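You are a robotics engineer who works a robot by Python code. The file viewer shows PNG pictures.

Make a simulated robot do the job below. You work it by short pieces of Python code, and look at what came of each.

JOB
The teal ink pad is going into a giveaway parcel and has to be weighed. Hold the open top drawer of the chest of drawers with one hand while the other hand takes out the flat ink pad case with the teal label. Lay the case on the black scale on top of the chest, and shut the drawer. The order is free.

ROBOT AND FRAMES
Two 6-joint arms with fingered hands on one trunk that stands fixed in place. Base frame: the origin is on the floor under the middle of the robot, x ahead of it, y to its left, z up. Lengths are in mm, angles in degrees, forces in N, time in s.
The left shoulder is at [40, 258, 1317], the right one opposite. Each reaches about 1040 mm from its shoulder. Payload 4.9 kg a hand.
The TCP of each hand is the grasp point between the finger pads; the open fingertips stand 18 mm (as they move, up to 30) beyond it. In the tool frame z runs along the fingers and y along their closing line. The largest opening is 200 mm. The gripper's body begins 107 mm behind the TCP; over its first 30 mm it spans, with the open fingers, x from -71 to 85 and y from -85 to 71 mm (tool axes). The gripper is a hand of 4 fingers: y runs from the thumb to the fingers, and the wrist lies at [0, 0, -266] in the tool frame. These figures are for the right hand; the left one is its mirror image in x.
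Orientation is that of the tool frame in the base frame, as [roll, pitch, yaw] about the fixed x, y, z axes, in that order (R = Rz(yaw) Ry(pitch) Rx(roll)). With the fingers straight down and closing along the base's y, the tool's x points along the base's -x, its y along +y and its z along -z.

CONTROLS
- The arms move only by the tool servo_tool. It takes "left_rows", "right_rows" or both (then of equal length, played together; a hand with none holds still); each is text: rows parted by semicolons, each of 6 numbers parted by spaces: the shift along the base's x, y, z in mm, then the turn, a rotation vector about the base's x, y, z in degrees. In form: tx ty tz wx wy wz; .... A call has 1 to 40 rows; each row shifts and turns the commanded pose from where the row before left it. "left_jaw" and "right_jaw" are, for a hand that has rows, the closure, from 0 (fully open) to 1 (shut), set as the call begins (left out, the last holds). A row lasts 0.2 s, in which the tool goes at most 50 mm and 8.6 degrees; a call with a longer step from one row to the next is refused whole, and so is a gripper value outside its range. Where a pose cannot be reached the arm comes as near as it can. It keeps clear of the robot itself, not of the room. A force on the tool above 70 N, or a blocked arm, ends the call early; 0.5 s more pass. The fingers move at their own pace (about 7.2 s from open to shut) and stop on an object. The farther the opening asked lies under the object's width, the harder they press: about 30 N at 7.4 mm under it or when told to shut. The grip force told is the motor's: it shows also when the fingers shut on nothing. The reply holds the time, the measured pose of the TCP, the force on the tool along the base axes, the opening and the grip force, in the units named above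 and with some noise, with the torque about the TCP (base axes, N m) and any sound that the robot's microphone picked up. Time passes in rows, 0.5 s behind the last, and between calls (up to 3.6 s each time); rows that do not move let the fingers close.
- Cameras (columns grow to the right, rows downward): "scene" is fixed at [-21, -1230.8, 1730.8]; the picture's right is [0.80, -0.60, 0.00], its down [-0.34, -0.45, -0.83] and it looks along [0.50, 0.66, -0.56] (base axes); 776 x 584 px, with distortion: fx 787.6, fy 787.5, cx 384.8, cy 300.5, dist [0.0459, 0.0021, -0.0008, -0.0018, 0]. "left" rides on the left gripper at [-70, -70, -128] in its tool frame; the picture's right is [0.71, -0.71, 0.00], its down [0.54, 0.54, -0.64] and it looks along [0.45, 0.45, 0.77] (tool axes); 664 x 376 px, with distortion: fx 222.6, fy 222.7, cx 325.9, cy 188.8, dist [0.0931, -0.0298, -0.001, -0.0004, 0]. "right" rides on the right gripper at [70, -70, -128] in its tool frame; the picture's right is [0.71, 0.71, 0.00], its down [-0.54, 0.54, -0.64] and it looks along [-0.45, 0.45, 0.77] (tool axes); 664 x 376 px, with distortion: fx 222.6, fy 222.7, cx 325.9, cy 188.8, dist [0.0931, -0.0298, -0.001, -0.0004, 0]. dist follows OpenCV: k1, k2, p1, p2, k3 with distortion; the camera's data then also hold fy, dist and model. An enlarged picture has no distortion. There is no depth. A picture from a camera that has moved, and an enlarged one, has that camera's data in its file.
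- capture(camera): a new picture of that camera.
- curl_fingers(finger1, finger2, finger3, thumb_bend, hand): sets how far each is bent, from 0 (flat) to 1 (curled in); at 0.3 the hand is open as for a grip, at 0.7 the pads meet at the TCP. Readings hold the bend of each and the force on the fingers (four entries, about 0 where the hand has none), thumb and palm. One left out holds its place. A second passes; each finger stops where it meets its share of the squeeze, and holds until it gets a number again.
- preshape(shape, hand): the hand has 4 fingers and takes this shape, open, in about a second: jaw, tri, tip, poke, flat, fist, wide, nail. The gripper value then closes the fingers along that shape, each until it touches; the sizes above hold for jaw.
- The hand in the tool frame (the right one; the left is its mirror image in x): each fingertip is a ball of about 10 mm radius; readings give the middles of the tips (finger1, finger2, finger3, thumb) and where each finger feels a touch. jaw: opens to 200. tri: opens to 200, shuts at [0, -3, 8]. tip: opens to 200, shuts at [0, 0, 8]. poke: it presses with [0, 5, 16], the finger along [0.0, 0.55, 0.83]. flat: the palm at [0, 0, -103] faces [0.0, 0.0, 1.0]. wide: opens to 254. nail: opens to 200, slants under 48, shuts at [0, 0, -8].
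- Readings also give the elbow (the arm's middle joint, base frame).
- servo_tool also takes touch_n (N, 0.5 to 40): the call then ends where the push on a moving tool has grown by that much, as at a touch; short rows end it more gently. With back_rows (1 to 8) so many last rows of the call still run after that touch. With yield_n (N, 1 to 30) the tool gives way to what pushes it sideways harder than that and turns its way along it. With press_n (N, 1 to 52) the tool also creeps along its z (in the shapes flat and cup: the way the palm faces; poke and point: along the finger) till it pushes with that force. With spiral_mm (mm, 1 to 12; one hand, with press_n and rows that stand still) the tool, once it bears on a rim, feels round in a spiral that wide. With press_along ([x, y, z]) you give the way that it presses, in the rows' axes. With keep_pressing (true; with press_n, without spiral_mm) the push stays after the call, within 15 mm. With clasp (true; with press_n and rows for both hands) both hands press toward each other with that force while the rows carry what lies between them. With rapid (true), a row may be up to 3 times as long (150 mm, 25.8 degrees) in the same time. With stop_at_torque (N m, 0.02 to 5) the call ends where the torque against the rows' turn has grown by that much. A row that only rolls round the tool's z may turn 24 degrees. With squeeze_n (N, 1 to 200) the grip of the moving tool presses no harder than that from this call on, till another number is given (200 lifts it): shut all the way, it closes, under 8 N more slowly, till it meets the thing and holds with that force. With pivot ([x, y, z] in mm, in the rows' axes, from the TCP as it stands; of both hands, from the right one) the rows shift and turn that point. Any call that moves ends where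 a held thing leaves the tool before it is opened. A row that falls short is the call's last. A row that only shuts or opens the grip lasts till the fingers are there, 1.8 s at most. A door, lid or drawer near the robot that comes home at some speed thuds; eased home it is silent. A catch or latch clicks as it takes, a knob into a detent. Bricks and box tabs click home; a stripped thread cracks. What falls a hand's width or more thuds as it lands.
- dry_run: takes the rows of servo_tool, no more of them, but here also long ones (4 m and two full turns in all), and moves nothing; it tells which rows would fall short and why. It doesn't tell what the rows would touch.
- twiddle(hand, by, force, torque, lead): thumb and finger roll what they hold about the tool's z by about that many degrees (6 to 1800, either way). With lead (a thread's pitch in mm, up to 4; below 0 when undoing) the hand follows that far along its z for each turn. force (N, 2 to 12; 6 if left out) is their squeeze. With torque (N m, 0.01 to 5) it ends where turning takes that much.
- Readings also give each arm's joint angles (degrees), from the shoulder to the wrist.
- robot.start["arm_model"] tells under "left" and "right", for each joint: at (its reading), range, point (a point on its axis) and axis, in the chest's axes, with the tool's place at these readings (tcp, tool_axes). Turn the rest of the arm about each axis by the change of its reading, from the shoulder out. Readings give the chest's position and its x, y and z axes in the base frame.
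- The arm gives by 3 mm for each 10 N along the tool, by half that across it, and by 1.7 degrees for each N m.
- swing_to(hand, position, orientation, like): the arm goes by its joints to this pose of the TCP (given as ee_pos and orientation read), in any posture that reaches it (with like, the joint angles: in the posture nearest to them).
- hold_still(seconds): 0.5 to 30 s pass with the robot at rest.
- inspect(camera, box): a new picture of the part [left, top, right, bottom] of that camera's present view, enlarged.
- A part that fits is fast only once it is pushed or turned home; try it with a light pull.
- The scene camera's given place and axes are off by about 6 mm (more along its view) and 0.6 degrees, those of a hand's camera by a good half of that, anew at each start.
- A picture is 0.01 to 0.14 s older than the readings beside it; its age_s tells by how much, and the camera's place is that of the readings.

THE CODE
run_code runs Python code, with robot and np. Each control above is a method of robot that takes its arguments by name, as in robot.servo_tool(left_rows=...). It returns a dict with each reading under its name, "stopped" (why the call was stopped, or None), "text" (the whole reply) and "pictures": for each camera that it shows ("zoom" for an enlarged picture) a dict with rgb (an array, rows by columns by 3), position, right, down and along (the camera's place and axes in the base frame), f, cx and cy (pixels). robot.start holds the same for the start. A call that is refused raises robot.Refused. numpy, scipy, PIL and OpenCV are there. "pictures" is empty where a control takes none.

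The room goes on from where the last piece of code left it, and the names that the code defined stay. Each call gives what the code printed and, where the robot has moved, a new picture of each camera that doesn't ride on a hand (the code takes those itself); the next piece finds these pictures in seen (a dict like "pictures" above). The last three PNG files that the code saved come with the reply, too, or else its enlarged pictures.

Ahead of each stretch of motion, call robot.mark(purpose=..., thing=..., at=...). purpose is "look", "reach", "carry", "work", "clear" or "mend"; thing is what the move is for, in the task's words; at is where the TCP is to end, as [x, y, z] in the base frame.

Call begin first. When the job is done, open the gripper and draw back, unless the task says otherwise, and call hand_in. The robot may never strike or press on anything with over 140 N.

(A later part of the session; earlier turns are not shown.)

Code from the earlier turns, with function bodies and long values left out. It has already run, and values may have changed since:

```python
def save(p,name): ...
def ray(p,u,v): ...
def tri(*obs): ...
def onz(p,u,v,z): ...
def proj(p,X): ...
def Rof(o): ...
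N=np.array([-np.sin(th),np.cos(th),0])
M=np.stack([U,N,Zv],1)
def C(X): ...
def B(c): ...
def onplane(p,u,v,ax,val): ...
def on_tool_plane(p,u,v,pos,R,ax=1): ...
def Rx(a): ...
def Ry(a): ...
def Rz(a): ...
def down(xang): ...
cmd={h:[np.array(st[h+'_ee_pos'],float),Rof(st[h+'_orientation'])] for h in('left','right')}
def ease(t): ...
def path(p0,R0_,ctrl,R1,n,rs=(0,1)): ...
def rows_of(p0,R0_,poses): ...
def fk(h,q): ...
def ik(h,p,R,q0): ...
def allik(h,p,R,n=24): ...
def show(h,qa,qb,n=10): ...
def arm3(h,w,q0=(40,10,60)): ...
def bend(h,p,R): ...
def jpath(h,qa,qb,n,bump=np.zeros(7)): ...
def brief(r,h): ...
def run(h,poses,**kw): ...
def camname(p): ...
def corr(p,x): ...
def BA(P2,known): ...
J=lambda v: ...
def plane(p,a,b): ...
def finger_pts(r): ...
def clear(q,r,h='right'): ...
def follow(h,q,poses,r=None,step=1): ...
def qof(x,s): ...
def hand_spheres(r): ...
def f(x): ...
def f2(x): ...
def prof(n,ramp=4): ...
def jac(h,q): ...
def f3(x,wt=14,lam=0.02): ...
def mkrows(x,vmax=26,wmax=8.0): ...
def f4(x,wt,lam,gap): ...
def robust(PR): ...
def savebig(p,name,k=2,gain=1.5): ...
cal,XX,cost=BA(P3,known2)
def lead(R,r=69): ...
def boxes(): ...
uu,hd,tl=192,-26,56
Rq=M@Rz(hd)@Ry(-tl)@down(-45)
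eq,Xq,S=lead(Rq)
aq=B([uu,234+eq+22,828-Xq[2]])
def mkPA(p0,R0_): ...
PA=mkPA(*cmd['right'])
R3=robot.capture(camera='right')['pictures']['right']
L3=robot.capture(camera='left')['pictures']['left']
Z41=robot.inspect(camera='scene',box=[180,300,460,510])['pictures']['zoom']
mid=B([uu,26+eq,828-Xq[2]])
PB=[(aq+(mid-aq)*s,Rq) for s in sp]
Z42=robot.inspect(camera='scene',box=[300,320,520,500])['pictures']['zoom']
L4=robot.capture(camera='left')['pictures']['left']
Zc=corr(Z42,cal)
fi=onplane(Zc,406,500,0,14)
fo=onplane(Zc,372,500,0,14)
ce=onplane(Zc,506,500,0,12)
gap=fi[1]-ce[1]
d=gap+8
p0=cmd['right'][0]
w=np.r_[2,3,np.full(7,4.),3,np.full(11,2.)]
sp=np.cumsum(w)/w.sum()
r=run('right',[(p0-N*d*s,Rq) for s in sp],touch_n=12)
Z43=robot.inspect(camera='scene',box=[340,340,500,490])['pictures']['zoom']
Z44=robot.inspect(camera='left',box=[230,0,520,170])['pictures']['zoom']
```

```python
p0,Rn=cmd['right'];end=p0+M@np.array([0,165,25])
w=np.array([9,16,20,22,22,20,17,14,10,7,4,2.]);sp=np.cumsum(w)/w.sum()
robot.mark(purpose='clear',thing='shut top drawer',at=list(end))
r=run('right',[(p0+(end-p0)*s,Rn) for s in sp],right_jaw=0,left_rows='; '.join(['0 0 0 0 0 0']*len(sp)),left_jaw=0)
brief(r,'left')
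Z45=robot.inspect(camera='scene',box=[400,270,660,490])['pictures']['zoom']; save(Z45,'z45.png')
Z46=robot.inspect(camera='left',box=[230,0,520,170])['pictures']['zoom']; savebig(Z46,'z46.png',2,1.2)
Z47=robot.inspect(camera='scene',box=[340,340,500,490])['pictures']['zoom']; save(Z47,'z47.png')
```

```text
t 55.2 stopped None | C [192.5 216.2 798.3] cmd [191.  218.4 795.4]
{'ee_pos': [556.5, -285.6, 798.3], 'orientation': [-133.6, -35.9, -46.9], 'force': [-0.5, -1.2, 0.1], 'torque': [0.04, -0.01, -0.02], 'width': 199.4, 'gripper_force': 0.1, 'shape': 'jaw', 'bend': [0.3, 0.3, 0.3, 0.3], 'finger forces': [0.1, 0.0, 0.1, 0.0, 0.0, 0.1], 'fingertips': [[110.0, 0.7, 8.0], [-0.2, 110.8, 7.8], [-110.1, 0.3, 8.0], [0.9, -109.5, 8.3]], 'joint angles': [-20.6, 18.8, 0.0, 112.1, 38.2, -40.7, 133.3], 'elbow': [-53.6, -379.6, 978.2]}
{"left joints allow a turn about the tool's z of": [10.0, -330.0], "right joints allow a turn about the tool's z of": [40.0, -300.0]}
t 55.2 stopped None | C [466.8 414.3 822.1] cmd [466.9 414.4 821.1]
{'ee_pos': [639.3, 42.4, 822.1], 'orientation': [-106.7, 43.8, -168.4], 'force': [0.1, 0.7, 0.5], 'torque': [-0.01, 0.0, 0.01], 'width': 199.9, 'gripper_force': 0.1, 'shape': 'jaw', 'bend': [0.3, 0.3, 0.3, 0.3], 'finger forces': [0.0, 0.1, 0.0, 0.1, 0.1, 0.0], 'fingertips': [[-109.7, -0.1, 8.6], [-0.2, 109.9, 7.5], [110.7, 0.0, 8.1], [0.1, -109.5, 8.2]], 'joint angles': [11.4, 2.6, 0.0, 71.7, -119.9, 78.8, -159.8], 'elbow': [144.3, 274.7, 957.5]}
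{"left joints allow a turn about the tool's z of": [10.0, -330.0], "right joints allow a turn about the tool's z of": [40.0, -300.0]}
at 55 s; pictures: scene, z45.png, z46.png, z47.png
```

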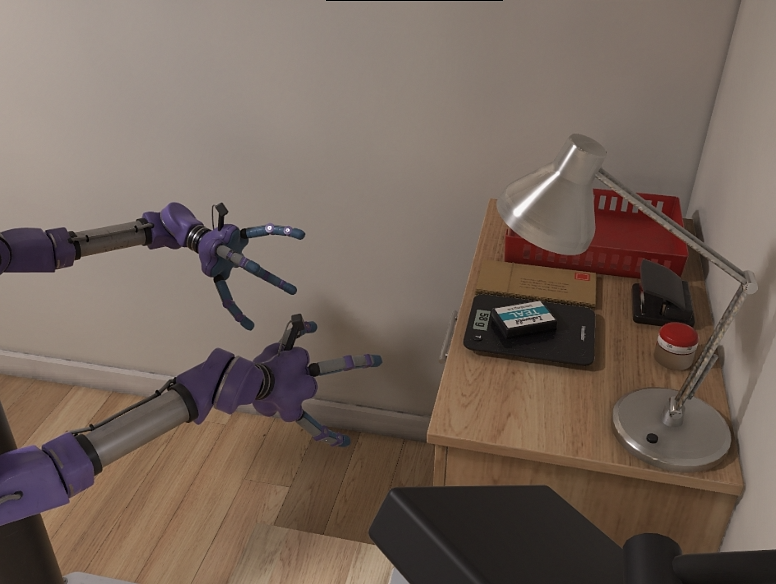

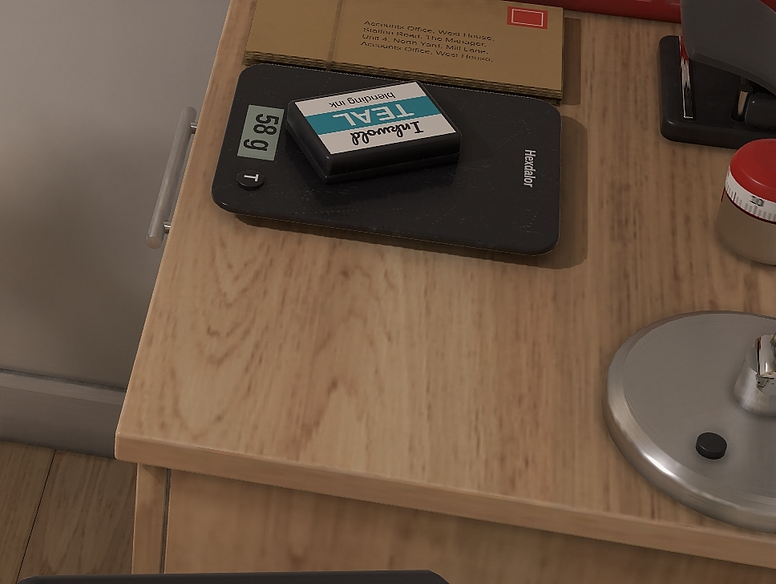

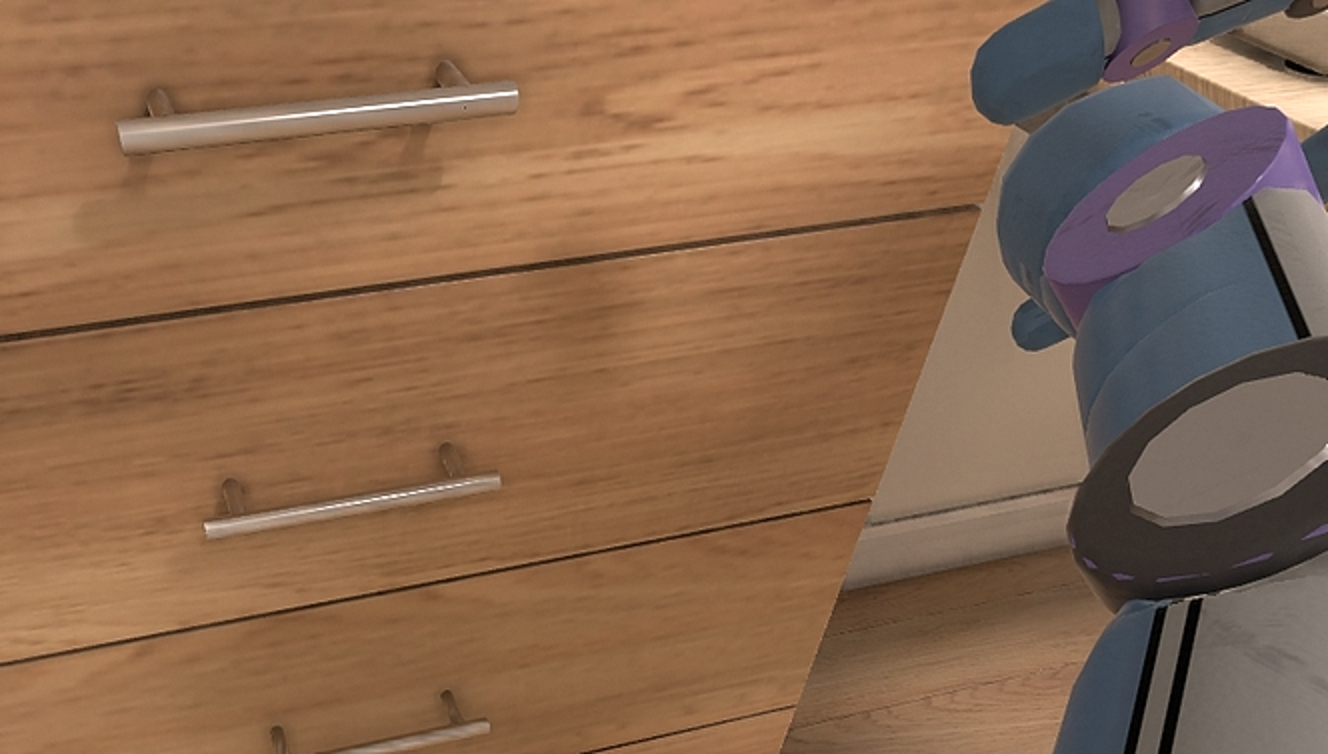

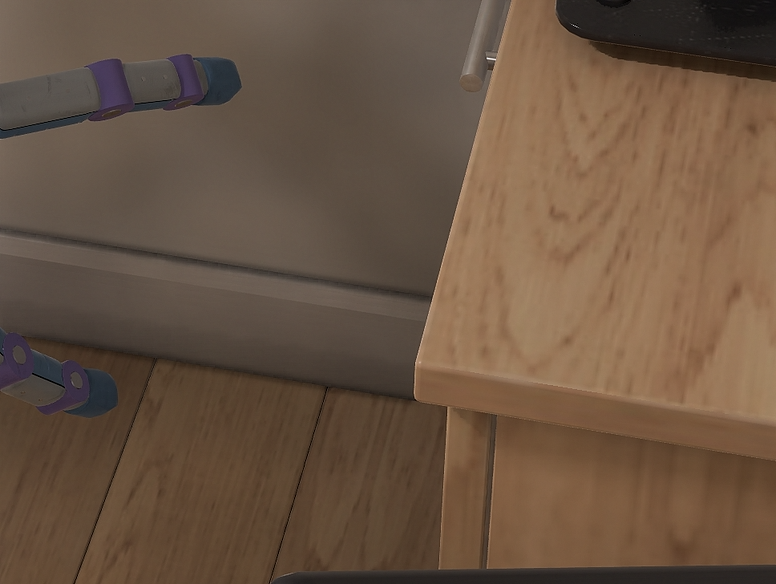

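Request:
hand_in()

```text
Handed in.
```

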